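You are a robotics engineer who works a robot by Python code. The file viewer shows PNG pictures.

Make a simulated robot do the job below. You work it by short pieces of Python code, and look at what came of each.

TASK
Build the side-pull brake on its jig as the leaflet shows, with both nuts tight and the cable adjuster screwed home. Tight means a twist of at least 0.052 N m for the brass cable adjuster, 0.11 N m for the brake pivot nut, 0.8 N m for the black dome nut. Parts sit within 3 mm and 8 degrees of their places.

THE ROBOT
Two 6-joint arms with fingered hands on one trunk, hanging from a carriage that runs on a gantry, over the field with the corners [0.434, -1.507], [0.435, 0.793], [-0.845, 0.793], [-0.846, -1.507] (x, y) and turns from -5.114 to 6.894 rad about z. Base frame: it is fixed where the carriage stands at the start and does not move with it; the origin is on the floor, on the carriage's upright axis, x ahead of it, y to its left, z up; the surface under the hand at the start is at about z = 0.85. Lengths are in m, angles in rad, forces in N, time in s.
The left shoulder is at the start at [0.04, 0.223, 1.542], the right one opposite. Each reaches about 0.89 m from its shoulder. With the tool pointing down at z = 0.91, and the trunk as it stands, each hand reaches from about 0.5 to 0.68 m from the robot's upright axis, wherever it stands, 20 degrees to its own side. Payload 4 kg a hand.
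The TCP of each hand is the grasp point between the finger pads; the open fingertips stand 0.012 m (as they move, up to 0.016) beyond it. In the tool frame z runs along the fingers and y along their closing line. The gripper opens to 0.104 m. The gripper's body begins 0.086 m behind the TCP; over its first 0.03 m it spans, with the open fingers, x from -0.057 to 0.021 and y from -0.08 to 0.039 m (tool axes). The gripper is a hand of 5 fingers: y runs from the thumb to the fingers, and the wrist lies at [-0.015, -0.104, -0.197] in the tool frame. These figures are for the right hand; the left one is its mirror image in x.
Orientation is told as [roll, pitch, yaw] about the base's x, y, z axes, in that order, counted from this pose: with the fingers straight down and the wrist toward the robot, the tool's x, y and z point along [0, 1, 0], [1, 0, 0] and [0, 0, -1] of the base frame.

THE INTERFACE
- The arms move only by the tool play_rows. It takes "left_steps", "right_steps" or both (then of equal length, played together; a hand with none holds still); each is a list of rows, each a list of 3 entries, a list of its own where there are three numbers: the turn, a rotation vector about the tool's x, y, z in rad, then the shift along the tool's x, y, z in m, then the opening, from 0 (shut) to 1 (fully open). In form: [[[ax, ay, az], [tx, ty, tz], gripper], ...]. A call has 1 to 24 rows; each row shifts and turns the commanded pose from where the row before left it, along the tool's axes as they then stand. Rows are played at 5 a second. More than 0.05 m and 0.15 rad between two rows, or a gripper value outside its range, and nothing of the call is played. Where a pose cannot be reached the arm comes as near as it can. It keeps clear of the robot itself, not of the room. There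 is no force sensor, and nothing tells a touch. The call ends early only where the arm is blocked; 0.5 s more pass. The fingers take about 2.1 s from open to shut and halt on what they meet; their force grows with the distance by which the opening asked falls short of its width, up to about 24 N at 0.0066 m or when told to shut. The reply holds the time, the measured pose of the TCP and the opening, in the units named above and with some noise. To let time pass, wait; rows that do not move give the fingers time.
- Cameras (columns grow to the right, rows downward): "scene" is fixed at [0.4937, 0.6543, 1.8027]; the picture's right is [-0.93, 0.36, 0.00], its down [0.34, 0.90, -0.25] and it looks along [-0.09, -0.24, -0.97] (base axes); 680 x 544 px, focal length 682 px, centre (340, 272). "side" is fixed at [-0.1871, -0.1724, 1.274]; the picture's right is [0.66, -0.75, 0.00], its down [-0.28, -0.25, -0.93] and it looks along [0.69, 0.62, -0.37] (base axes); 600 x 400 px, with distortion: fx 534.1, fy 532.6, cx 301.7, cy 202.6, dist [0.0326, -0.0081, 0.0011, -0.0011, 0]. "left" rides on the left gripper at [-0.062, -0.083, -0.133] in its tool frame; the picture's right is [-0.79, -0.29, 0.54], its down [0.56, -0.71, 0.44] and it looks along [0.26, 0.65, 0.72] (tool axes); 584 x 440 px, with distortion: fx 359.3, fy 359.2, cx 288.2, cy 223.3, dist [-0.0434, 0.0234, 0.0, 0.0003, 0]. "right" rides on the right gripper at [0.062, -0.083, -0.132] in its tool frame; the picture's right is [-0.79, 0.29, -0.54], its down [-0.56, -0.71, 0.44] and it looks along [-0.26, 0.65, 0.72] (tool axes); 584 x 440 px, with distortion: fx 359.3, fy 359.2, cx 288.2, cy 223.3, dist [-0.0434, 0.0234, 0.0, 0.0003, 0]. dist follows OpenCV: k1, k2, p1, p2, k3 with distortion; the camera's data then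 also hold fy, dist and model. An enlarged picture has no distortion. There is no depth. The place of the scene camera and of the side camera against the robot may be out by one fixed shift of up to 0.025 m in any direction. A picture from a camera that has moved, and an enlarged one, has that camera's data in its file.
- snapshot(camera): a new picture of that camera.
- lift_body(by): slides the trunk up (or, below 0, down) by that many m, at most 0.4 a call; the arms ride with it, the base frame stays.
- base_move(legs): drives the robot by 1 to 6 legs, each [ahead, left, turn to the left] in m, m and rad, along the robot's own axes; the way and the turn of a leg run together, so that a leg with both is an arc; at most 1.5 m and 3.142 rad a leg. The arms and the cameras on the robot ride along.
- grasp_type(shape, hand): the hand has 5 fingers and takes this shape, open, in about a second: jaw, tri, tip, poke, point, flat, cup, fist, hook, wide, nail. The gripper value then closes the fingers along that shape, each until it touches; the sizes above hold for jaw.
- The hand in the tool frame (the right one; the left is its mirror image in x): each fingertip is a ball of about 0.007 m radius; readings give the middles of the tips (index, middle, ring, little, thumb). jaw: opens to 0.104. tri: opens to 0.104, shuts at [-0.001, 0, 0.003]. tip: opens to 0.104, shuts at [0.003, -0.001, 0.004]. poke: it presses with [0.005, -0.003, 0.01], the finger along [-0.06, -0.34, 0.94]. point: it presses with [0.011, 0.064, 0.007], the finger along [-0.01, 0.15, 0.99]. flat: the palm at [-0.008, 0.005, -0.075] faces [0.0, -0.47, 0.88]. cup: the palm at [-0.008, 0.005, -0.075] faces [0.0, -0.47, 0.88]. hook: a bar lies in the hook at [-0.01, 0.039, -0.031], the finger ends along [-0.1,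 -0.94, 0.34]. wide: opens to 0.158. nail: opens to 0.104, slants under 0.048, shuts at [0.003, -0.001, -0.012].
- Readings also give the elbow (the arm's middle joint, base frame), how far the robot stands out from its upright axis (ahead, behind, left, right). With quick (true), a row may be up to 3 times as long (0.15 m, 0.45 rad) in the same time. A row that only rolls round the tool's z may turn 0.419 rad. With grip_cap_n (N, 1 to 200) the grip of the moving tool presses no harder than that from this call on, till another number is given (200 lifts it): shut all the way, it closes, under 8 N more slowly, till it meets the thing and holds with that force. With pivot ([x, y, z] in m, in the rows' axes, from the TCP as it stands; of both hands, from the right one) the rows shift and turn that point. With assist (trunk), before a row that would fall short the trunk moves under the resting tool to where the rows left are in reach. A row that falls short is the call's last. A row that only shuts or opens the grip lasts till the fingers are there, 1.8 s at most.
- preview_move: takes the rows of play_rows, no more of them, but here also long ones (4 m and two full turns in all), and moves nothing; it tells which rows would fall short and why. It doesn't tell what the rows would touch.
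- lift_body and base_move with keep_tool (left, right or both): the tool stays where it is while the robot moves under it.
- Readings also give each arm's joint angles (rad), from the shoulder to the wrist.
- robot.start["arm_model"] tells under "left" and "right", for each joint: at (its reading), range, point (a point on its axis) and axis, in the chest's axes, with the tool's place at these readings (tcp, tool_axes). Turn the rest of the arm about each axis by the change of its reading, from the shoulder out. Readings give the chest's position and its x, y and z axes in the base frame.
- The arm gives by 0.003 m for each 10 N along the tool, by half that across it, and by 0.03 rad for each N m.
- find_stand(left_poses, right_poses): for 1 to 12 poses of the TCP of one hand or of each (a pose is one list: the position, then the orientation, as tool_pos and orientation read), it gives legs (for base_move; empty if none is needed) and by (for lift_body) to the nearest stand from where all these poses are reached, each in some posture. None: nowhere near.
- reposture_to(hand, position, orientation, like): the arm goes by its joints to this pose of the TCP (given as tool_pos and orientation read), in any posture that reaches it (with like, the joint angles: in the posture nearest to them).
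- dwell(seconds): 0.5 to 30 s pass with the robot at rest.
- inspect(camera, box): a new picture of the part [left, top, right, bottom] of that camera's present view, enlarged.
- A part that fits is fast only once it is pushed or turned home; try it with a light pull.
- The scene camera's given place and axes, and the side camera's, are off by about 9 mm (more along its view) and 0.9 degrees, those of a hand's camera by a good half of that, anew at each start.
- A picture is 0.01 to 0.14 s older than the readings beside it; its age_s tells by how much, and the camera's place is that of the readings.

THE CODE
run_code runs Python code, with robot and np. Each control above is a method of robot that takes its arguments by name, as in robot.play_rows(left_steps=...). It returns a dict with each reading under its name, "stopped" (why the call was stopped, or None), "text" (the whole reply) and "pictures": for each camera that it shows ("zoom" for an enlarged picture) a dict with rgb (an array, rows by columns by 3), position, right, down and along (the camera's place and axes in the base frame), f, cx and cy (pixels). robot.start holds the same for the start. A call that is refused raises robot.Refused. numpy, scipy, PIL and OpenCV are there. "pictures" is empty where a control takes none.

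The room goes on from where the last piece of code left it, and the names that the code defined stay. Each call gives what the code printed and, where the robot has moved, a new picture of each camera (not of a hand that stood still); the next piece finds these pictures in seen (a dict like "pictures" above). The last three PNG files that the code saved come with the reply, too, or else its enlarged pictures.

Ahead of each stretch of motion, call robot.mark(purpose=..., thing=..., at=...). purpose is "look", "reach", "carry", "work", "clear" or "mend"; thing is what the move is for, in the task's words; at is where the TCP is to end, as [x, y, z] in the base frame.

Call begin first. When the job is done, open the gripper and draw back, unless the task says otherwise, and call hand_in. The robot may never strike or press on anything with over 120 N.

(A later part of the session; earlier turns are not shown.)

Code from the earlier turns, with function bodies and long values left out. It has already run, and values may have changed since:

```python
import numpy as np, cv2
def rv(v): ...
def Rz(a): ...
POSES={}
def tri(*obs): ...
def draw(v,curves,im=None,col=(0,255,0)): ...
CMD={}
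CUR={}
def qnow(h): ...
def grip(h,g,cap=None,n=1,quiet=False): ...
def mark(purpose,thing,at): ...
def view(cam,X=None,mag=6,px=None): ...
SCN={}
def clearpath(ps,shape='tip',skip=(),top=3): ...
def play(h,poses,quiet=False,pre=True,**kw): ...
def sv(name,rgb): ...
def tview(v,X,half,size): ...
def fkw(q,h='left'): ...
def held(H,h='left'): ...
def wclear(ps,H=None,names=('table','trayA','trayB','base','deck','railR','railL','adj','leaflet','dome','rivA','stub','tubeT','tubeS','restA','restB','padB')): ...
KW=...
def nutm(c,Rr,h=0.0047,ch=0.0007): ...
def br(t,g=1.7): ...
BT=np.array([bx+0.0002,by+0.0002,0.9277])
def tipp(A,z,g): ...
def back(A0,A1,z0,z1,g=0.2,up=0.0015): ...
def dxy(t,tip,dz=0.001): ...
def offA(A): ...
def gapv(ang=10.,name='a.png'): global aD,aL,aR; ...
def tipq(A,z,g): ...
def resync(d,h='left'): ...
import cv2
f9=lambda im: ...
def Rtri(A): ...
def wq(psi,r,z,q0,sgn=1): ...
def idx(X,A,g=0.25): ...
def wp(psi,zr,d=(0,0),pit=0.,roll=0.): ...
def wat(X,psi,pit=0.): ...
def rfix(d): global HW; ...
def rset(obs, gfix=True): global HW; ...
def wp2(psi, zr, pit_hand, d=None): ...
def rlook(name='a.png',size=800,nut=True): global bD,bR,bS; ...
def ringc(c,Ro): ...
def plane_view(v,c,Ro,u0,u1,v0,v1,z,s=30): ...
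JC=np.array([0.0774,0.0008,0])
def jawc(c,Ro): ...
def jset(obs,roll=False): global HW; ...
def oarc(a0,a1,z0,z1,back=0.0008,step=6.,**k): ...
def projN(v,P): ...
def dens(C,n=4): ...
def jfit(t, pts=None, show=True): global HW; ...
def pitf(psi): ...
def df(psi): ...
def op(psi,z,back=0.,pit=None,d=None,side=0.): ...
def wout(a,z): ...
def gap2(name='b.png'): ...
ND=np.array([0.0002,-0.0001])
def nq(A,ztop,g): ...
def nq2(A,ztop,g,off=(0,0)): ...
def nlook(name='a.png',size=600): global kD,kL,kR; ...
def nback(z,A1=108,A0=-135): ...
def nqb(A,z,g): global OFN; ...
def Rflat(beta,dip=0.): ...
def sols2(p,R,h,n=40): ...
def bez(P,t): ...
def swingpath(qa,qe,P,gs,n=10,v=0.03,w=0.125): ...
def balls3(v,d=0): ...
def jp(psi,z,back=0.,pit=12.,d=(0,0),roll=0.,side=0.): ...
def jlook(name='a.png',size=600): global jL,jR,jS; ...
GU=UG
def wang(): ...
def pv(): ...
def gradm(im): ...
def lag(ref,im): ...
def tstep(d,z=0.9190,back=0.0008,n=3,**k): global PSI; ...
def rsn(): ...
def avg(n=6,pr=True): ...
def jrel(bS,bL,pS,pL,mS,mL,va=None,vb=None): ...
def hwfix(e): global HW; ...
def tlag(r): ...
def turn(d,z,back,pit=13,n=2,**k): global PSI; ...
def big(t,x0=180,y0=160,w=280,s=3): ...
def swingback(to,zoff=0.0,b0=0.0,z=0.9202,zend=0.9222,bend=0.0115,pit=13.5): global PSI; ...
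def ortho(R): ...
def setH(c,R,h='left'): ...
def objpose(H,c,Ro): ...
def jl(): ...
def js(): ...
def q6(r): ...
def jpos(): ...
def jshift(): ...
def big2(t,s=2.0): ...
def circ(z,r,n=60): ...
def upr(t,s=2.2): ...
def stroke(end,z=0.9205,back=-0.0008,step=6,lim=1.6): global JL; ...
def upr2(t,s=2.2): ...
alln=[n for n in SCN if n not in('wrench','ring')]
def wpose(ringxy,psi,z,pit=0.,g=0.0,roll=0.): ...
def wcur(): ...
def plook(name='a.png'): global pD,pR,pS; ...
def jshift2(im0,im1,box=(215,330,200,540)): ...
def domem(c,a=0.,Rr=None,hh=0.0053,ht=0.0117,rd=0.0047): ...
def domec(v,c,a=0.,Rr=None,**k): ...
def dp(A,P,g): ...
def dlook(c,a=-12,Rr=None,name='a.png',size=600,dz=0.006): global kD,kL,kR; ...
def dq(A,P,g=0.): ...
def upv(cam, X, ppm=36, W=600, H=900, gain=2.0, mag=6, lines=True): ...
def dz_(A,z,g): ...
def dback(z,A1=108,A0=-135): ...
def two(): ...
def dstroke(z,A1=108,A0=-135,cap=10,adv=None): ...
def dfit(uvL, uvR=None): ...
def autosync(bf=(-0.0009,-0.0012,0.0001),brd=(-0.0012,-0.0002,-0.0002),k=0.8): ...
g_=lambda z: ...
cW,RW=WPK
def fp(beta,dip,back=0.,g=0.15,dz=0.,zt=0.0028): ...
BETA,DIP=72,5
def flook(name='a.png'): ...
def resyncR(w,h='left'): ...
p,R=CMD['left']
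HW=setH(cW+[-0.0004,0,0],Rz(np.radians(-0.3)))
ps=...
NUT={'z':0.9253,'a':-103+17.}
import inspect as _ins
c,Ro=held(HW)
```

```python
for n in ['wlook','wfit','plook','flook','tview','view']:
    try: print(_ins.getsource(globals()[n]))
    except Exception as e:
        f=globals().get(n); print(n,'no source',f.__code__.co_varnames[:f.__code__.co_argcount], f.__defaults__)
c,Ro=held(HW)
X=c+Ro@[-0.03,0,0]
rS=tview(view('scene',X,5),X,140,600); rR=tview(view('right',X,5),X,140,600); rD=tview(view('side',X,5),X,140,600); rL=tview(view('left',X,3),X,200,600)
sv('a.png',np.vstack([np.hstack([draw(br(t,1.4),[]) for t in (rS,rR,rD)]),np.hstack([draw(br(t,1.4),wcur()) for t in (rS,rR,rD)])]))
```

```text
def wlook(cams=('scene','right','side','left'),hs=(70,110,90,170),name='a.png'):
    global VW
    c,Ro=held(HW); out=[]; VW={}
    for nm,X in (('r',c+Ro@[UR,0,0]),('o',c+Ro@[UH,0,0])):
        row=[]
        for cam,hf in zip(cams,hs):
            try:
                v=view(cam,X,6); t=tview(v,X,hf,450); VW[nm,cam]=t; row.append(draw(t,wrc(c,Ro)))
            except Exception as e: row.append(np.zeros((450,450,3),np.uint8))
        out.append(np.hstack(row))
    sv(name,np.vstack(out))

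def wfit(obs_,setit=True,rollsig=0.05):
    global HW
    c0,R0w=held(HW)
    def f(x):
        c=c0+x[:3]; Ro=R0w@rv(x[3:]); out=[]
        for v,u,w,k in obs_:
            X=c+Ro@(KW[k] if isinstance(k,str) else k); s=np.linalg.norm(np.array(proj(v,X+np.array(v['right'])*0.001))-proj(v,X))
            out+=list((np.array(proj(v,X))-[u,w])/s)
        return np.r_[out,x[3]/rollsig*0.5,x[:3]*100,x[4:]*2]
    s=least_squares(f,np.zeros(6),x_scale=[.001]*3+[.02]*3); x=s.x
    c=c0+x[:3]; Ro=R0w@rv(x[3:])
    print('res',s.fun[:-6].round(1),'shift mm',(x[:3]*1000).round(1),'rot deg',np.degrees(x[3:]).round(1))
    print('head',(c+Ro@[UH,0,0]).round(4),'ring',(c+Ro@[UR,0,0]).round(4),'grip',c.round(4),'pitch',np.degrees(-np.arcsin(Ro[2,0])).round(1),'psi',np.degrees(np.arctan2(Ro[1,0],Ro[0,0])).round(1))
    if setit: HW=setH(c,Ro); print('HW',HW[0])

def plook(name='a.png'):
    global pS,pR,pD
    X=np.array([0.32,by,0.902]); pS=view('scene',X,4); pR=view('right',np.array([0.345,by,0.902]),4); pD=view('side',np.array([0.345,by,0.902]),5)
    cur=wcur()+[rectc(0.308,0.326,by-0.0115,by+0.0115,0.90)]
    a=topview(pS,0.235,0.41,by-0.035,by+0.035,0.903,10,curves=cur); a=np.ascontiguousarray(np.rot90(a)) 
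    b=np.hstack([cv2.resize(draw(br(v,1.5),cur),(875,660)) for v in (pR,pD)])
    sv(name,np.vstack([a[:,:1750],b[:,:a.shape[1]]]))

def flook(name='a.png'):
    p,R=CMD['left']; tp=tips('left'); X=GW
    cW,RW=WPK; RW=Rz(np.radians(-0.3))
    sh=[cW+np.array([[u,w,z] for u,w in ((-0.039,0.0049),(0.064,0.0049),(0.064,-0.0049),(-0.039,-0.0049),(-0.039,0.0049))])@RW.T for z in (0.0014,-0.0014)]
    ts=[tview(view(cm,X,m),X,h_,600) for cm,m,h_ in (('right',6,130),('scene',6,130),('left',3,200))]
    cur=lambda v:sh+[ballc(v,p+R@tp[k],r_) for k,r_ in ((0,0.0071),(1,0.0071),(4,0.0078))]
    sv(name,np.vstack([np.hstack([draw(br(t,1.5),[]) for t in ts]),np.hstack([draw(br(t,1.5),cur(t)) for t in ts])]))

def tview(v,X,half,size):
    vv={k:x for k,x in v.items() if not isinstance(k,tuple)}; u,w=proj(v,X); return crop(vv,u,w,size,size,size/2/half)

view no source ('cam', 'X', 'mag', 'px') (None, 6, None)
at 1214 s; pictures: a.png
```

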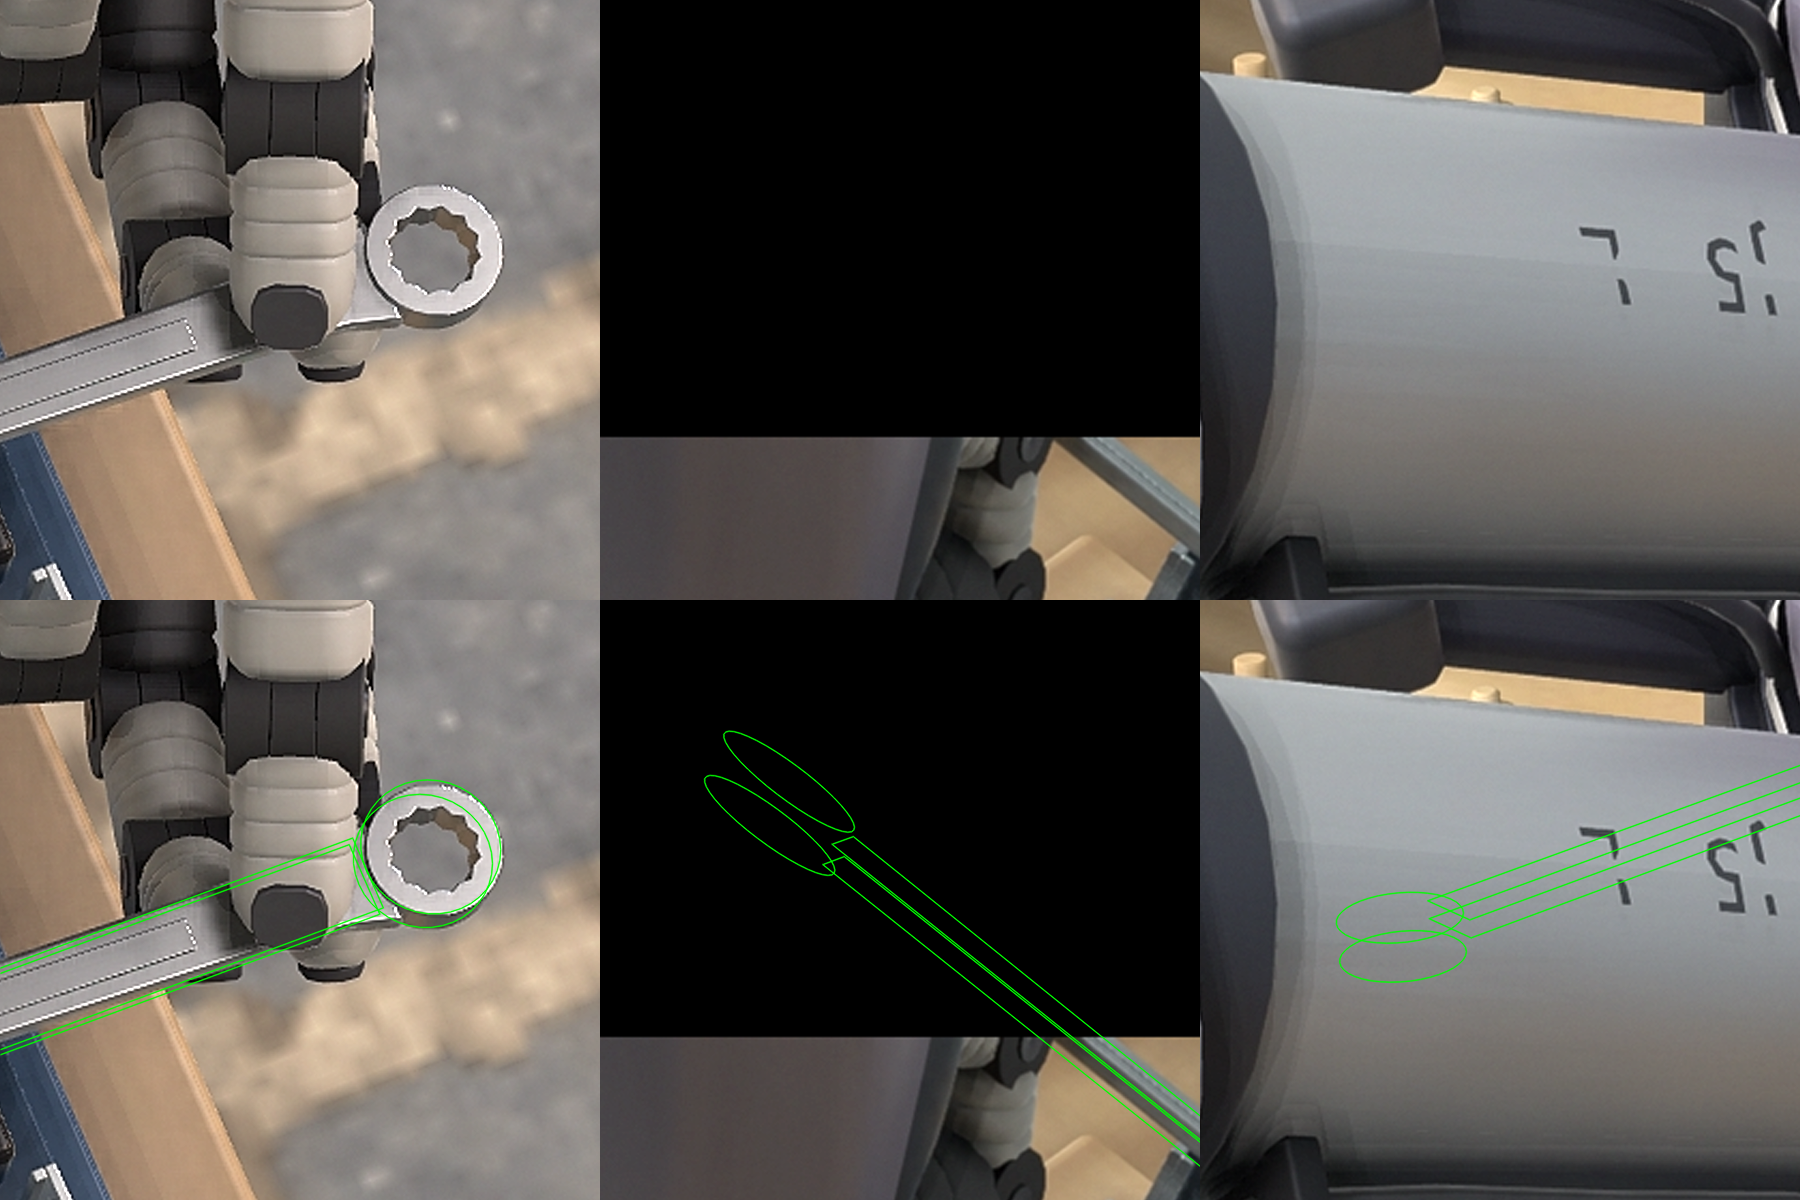

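```python
HW_guess=HW
obs=[(jS,395,326,'tp'),(jS,305,203,'tm'),(jL,452,384,'tp'),(jL,228,400,'tm'),(jR,308,180,'tp'),(jR,317,243,'tm')]
jset(obs,roll=True)
def t2(a,b,va,vb):
    o=tri((va,*a),(vb,*b)); return np.array(o[0] if isinstance(o,tuple) else o)
print('apex S/L',t2((168,315),(205,557),jS,jL),' S/R',t2((168,315),(462,302),jS,jR))
print('tp S/L',t2((395,326),(452,384),jS,jL),'S/R',t2((395,326),(308,180),jS,jR))
print('tm S/L',t2((305,203),(228,400),jS,jL),'S/R',t2((305,203),(317,243),jS,jR))
NUT={'z':0.9256,'a':-82}
jlook('a.png')
Nc=np.array([BT[0]+ND[0],BT[1]+ND[1],NUT['z']])
ts=[tview(view(cm,Nc,6),Nc,h_,600) for cm,h_ in (('right',45),('scene',36),('left',80))]
cur=nutm(Nc,Rz(np.radians(NUT['a'])),ch=0.00055)
g=lambda t:dict(t,rgb=(255*np.clip(t['rgb']/255.*2.5,0,1)**0.6).astype(np.uint8))
sv('b.png',np.vstack([np.hstack([draw(g(t),[]) for t in ts]),np.hstack([draw(g(t),cur) for t in ts])]))
```

```text
res [-3.   2.1 -2.1  5.6 -3.2  3.1 -0.4 -0.5 -5.9  1.5 -5.4 -6.6  0.7] dpitch,dyaw,droll [-0.6 -0.8  1.9] slide 0.23 JC [0.3764 0.4619 0.9314] pitch -0.6 psi -1.1
apex S/L [0.3943 0.462  0.9359]  S/R [0.3945 0.462  0.9359]
tp S/L [0.3794 0.4681 0.9338] S/R [0.3798 0.4681 0.9343]
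tm S/L [0.382  0.4576 0.9337] S/R [0.3825 0.4574 0.9335]
at 1214 s; pictures: a.png, b.png
```

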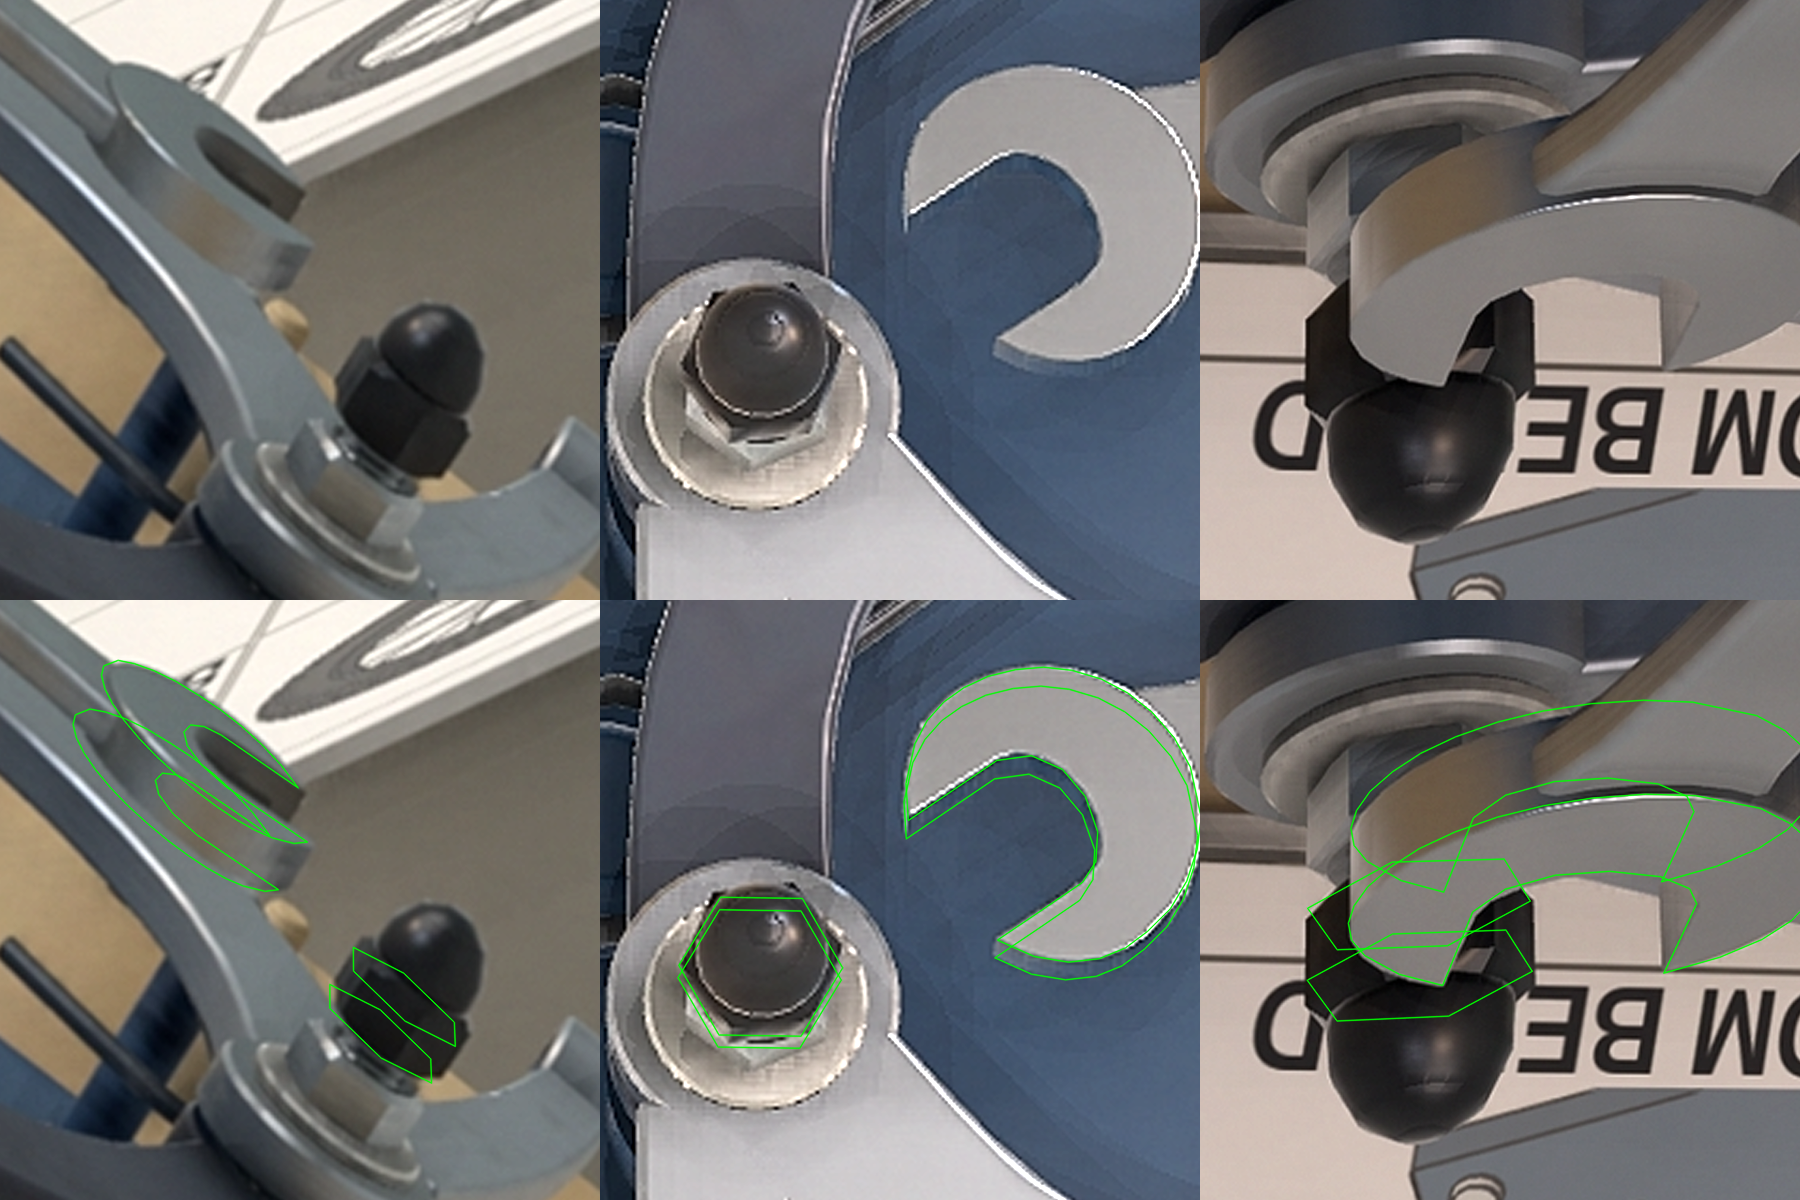

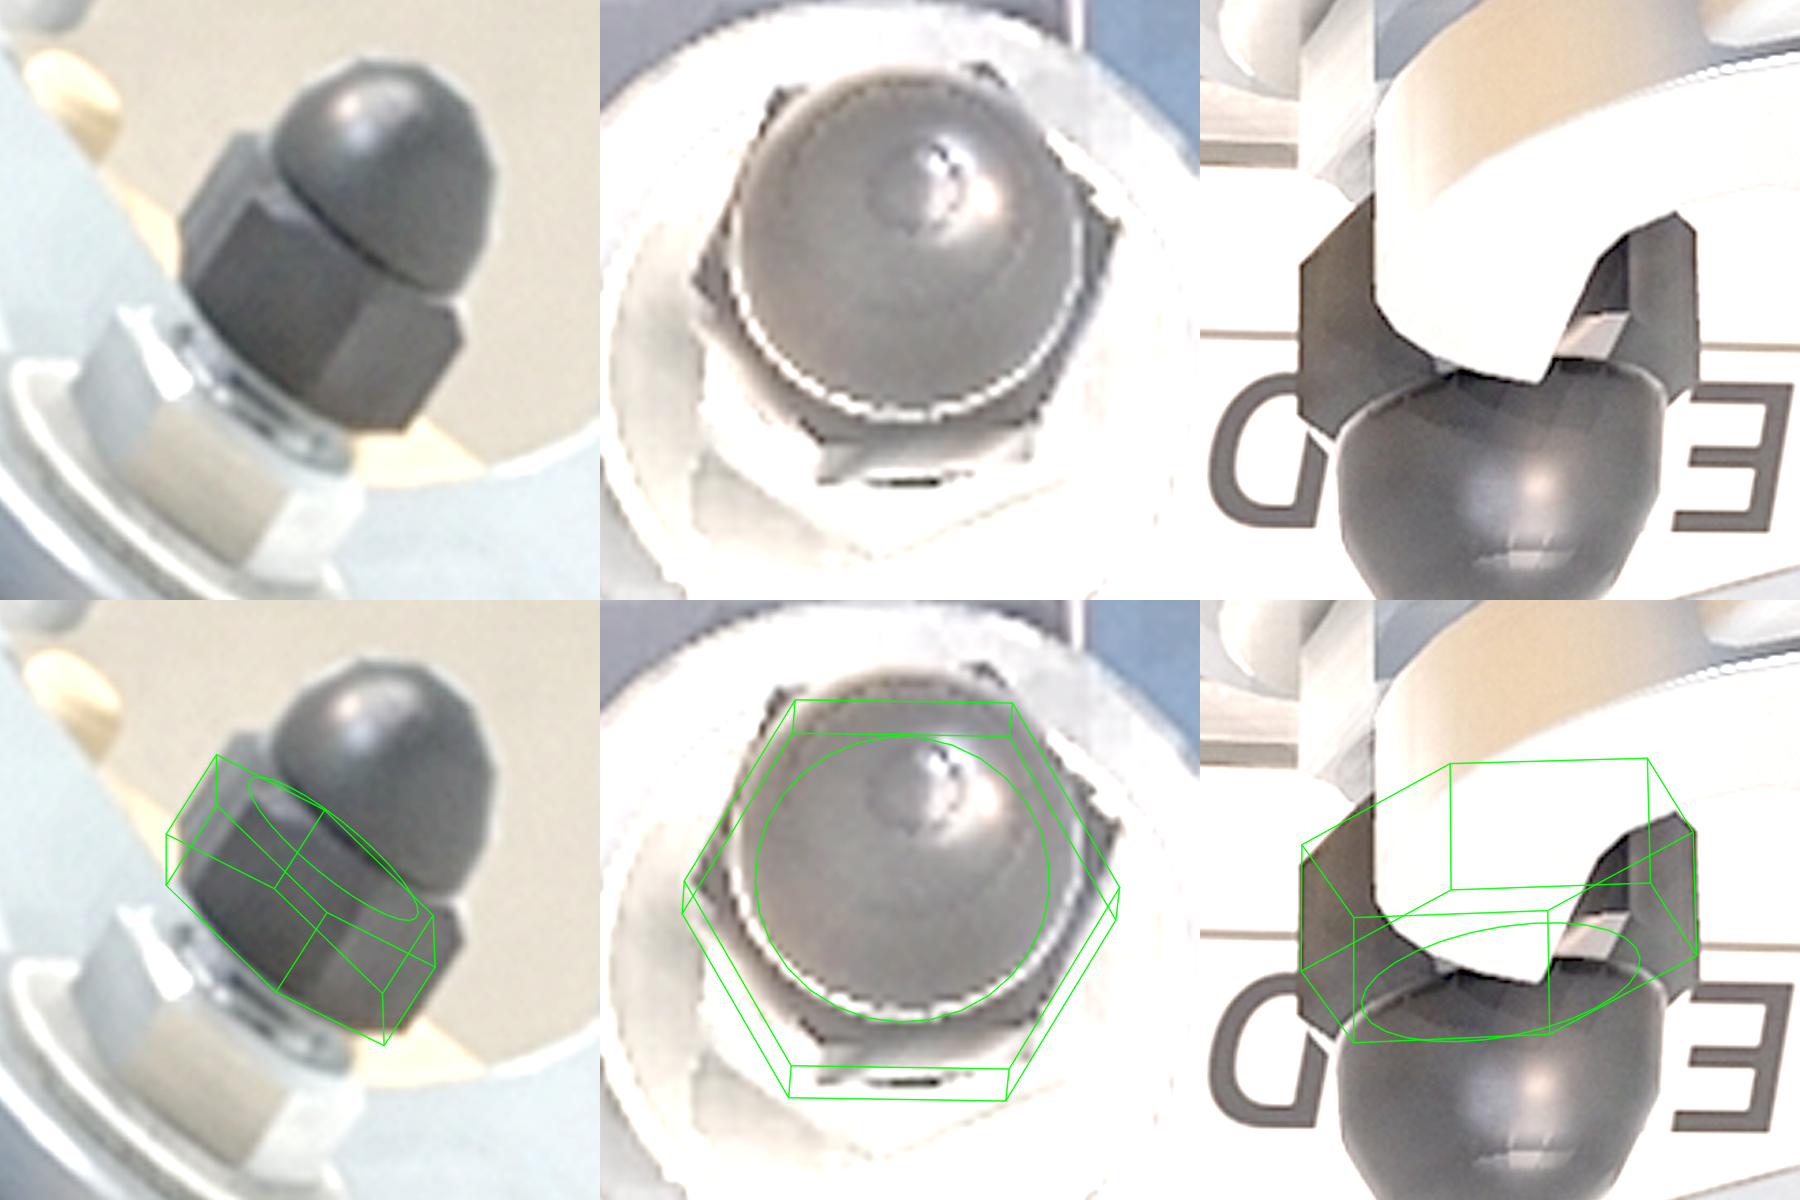

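```python
ND=np.array([-0.0002,-0.0005]); NUT={'z':0.9262,'a':-74}
print(list(SCN.keys()))
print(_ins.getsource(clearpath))
for pit in (4,6,8,10):
    ps=[jp(s,0.9262,back=0,pit=pit) for s in np.arange(36,-31,-6)]
    print(pit); o=clearpath(ps,'tri',skip=('wrench','ring','dome','bolt')); print(o)
```

```text
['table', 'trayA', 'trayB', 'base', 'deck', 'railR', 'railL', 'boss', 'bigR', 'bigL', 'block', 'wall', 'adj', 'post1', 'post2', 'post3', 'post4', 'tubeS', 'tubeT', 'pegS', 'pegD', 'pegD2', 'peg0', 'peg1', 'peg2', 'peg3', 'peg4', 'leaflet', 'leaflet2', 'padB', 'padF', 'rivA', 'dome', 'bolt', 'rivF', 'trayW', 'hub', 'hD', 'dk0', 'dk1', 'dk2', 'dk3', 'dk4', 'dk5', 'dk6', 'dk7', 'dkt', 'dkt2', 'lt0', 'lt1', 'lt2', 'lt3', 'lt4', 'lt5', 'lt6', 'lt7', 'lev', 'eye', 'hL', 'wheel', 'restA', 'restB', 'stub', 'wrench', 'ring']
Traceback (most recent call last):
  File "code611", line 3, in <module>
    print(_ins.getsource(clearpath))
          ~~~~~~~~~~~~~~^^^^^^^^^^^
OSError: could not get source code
at 1214 s; pictures: none, as the robot has not moved
```

```python
for pit in (4,6,8,10):
    ps=[jp(s,0.9262,back=0,pit=pit) for s in np.arange(36,-31,-6)]
    print(pit); o=clearpath(ps,'tri',skip=('wrench','ring','dome','bolt')); print(o)
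print(qnow('left'))
```

```text
4
[(-1.7, 'middle', 'hD', 3), (-1.1, 'middle', 'hL', 10), (0.7, 'middle', 'lt7', 11)]
6
[(0.8, 'middle', 'hD', 3), (1.0, 'middle', 'hL', 10), (3.5, 'middle', 'lt7', 11)]
8
[(3.4, 'middle', 'hL', 10), (3.6, 'middle', 'hD', 3), (6.1, 'middle', 'lt7', 11)]
10
[(5.9, 'middle', 'hL', 11), (6.4, 'middle', 'hD', 4), (8.9, 'middle', 'lt7', 11)]
[-0.625  0.01   1.82  -0.915 -1.084 -1.492]
at 1214 s; pictures: none, as the robot has not moved
```

```python
c,Ro=held(HW); J=c+Ro@JC; f=np.radians(-1.1+15); e=np.array([np.cos(f),np.sin(f),0]); n=np.array([-e[1],e[0],0]); N0=np.array([BT[0]+ND[0],BT[1]+ND[1],J[2]])
b0=(N0-J)@e; s0=(J-N0)@n; print(b0,s0)
ps=[]
for t in np.linspace(0,1,9)[1:]:
    s=t*t*(3-2*t); s2=min(1,t*1.5); s2=s2*s2*(3-2*s2)
    ps.append(jp(-1.1+32.1*s,J[2]+(0.9262-J[2])*s,back=b0+(0.013-b0)*s,pit=-0.6+10.6*s2,side=s0*(1-s),roll=1.9*(1-s)))
ps+=[jp(31,0.9262,back=b,pit=10) for b in (0.0105,0.009,0.009)]
print(clearpath(ps,'tri',skip=('wrench','ring','dome','bolt')))
mark('work','black dome nut (tighten with the wrench)',ps[-1][0])
r=play('left',ps); PSI=31
print((np.array(fkw(qnow('left'),'left')[0])-CMD['left'][0])*1e3)
jlook('a.png')
```

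```text
0.01784412430936823 0.004177683477657293
[(16.7, 'middle', 'hD', 3), (19.3, 'ring', 'deck', 0), (23.1, 'middle', 'dk7', 2)]
left562 t 1216.5 cmd [0.3002 0.3993 0.9442] rpy [ -35.5   74.8 -110.9] w 0.0 | read-cmd [-0.6 -0.6 -0.4] fk-cmd [-0.6 -2.1  0.2] rot [-4.  4. -0.] 
[-0.6322 -0.2398  0.0069]
at 1217 s; pictures: scene, left, side, a.png
```

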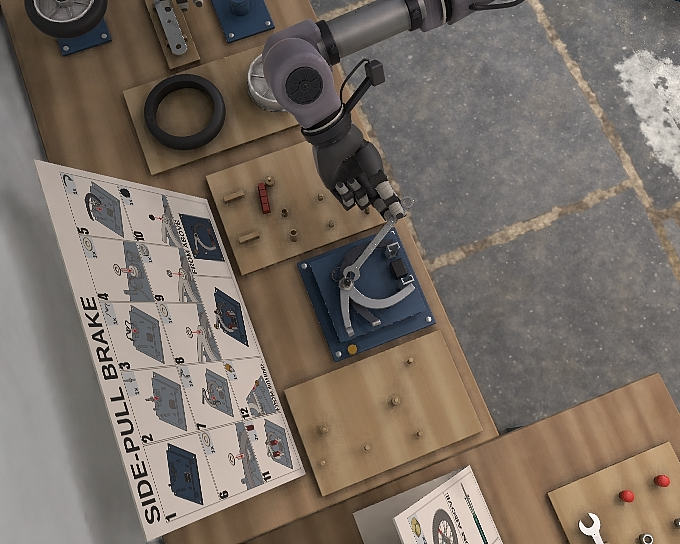

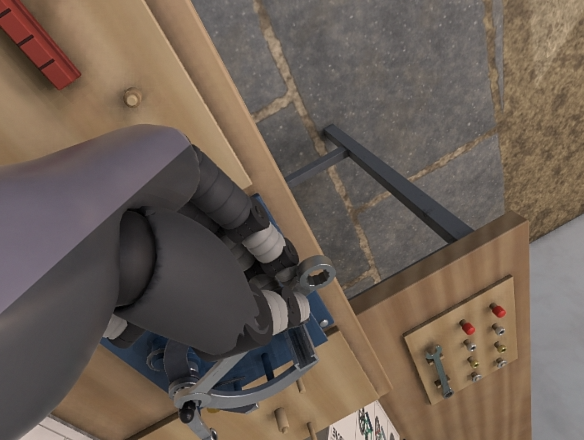

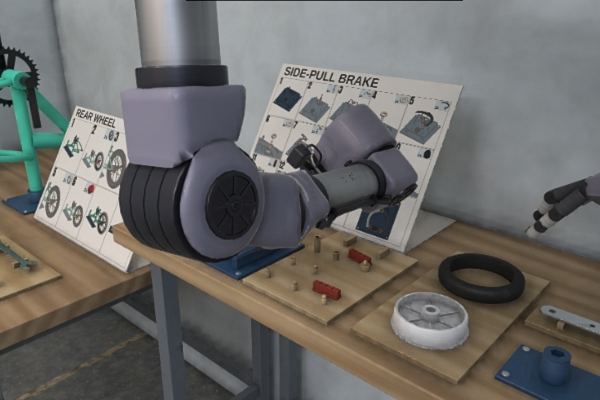

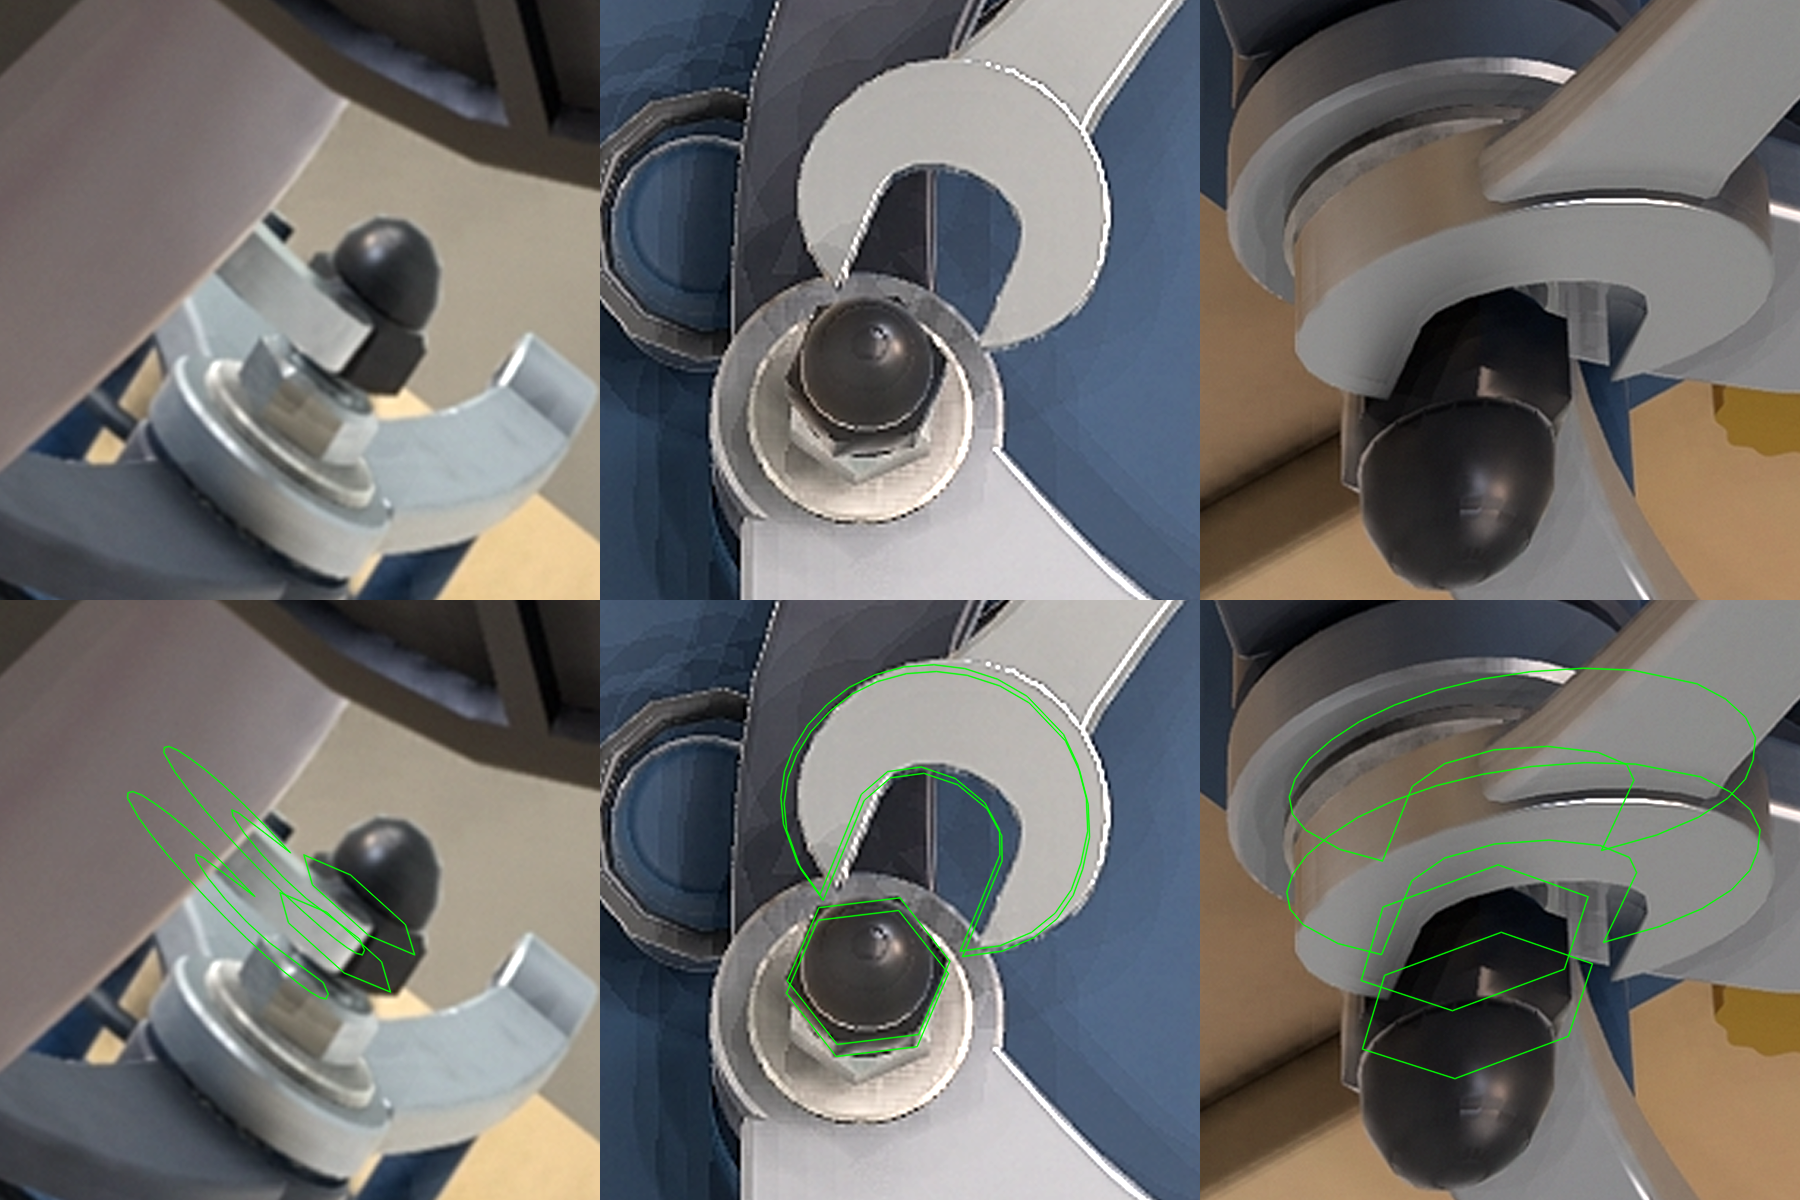

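```python
print('apex',t2((272,340),(270,582),jS,jL))
print('tp',t2((383,347),(413,379),jS,jL),'tm',t2((237,288),(191,398),jS,jL),t2((237,288),(375,322),jS,jR))
c,Ro=held(HW); print(c+Ro@KW['tp'],c+Ro@KW['tm'])
jset([(jS,383,347,'tp'),(jS,237,288,'tm'),(jL,413,379,'tp'),(jL,191,398,'tm'),(jR,375,322,'tm')],roll=True)
jlook('a.png')
```

```text
apex [0.395  0.4619 0.9368]
tp [0.3873 0.4635 0.9296] tm [0.3952 0.456  0.93  ] [0.3955 0.456  0.9294]
[0.3882 0.463  0.9276] [0.3959 0.4556 0.9276]
res [-14.6  -0.1  -9.3   2.6   5.1  -0.4   3.6  -3.1  -5.3 -10.6  -0.1] dpitch,dyaw,droll [-1.1  0.3 -0.4] slide -0.4 JC [0.3881 0.456  0.9282] pitch 8.6 psi 31.1
at 1217 s; pictures: a.png
```

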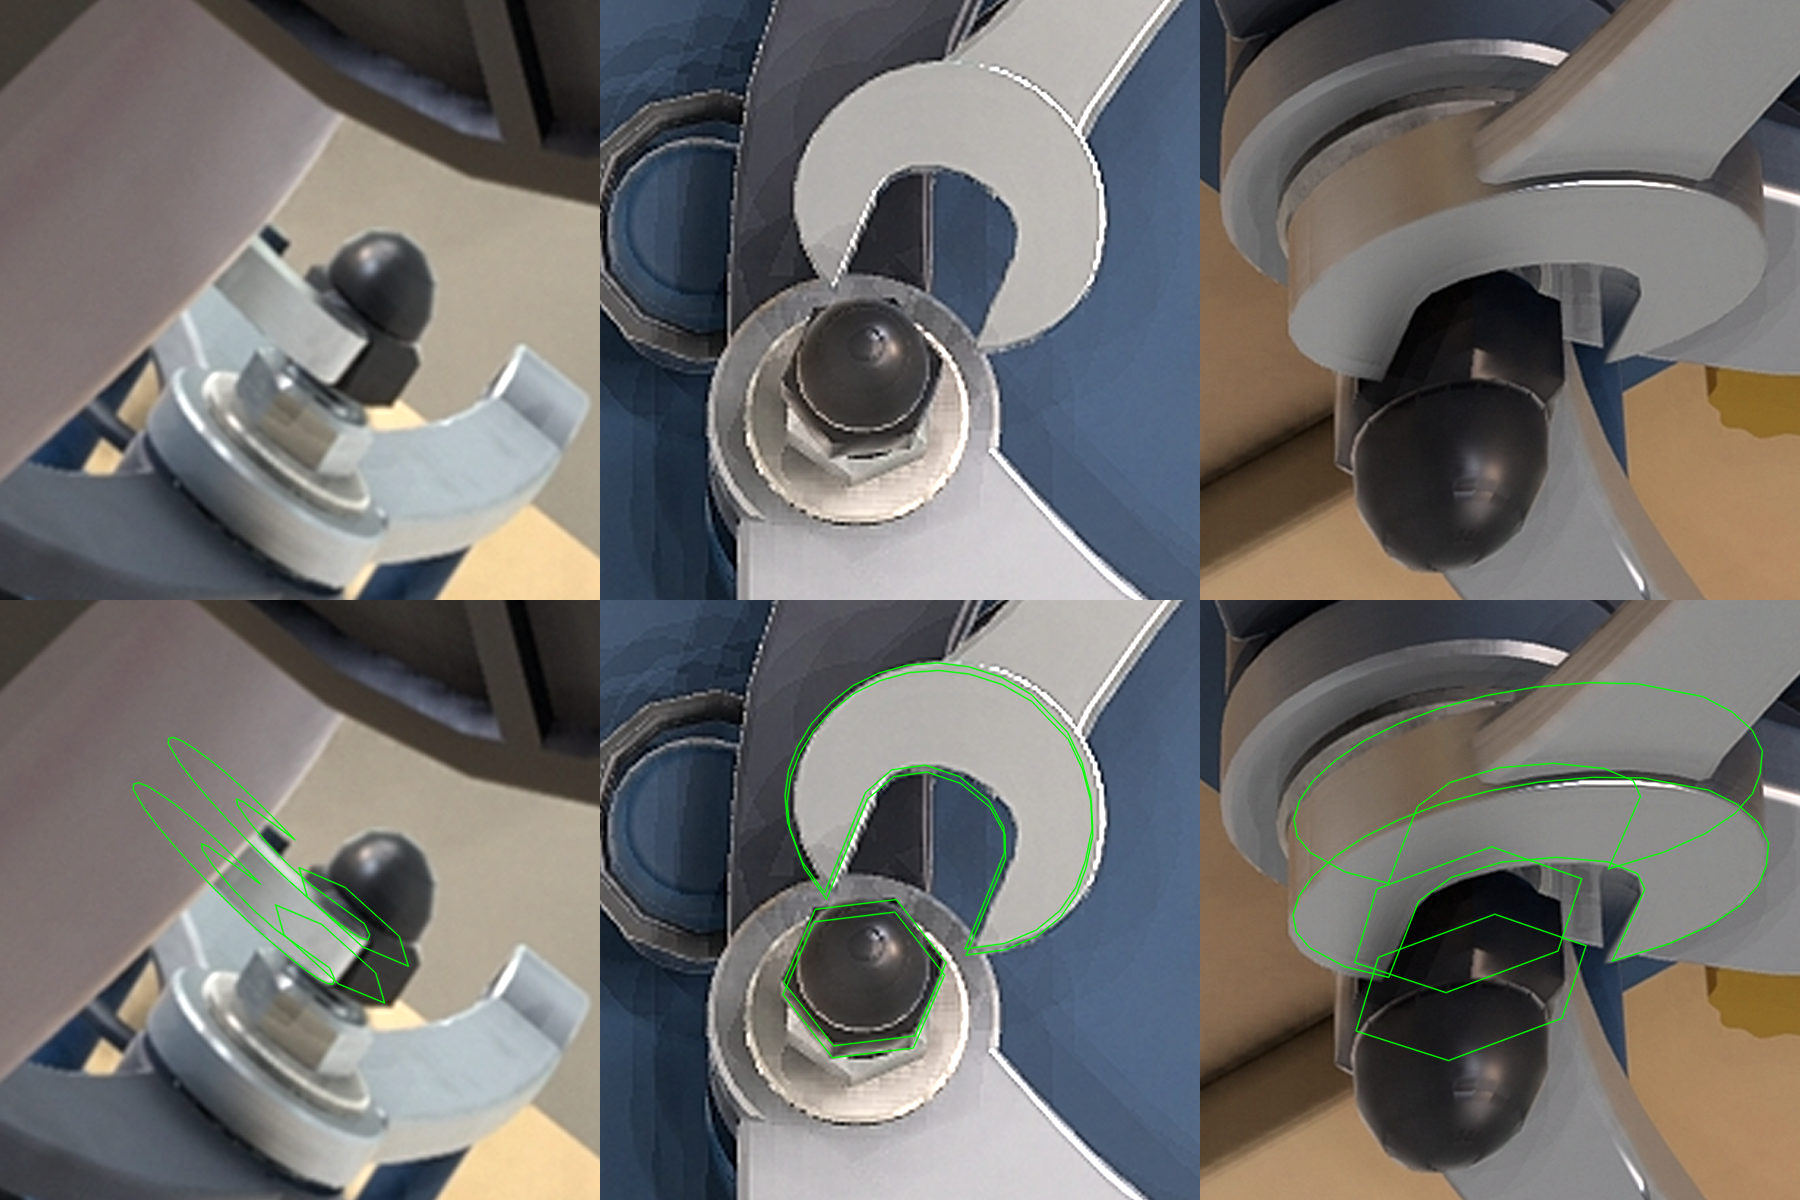

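```python
hwfix(np.array([-0.0008,0.0001,-0.0003]))
ps=[jp(31,0.9262,back=b,pit=10) for b in (0.0085,0.0075,0.006,0.0045,0.0045)]
r=play('left',ps)
jlook('a.png')
```

```text
left563 t 1217.6 cmd [0.3041 0.403  0.9441] rpy [ -37.7   74.8 -113.3] w 0.0 | read-cmd [-2.2 -0.4 -1.9] fk-cmd [-1.4 -2.1  0.1] rot [ 3. -3.  4.]
at 1218 s; pictures: scene, left, side, a.png
```

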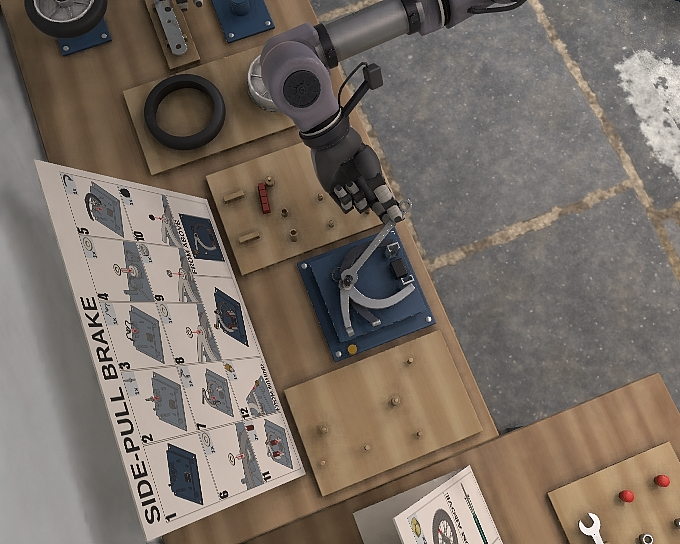

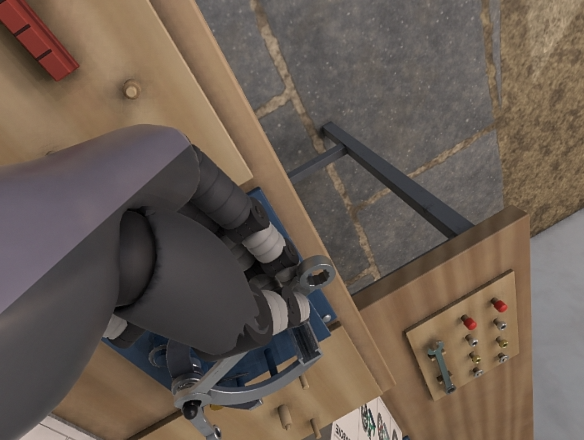

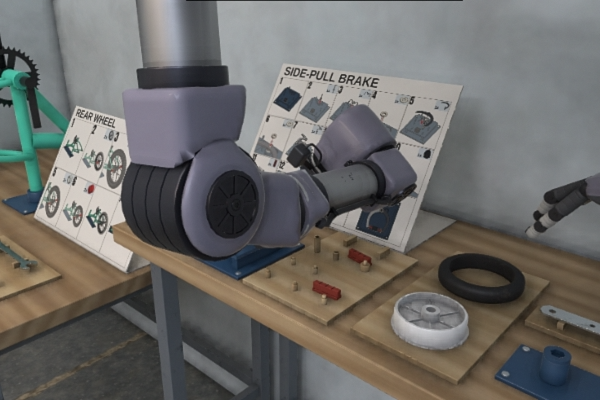

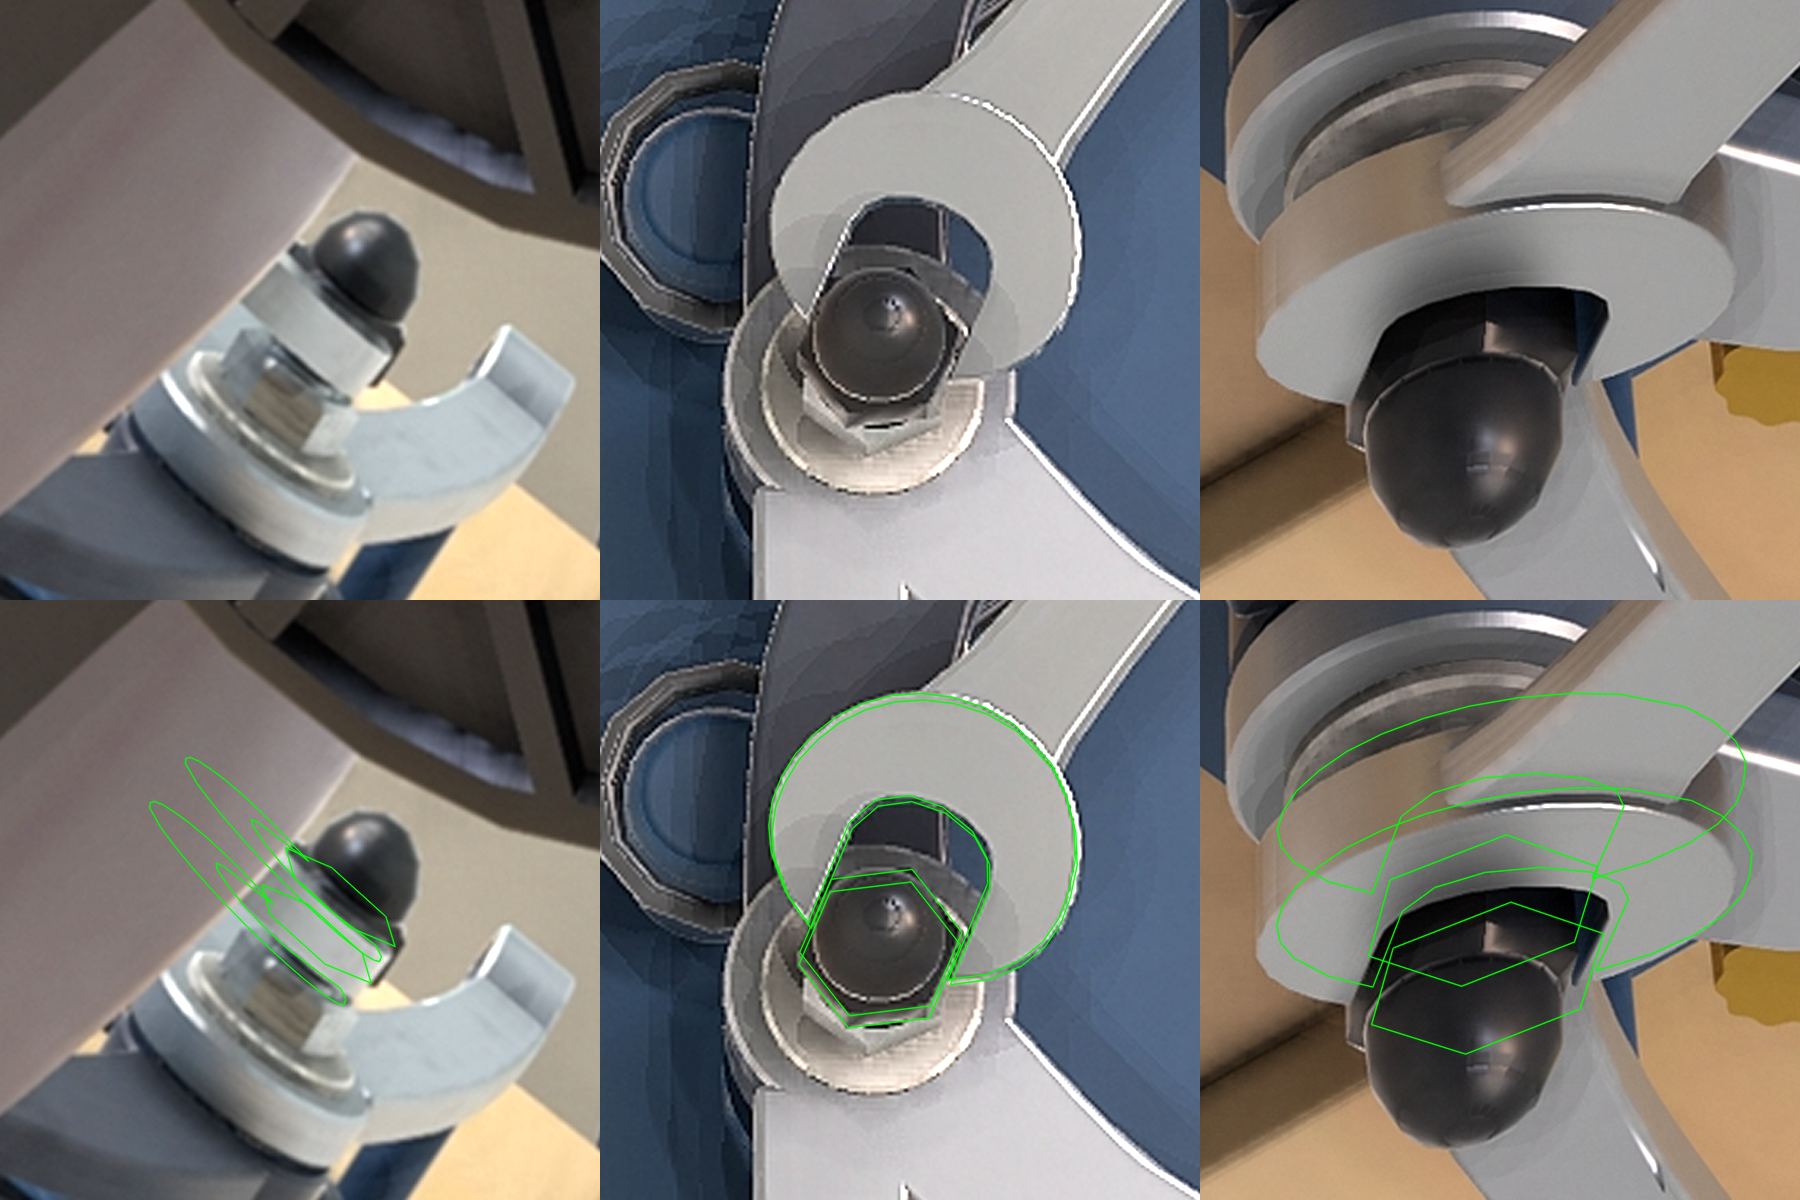

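```python
r=play('left',[jp(31,0.9262,back=b,pit=10) for b in (0.003,0.001,-0.0005,-0.0005)],True)
LAGS=[(PSI,tlag(r))]; print(LAGS)
Xn=np.array([BT[0]+ND[0],BT[1]+ND[1],0.927])
J0=jl()['rgb']; JL=[(jl(),js())]
for d in (3,3):
    L=turn(d,0.9262,-0.0005,pit=10); print('   ',jshift()); JL.append((jl(),js()))
jlook('a.png')
def jstrip(name='b.png',k=6):
    B=JL[-k:]; sv(name,np.vstack([np.hstack([cv2.resize(draw(br(b[i],1.5),[]),(300,300)) for b in B]) for i in (0,1)]))
jstrip()
```

```text
[(31, array([-1.4, -0.6, -0.2,  0.7]))]
psi 28 lag fk,read | in, z [-0.9  0.4 -0.2  0.4]
    (0.47, 0.12, 0.91)
psi 25 lag fk,read | in, z [-0.1 -0.2 -0.4 -0.2]
    (0.7, 0.43, 0.92)
at 1220 s; pictures: scene, left, side, a.png, b.png
```

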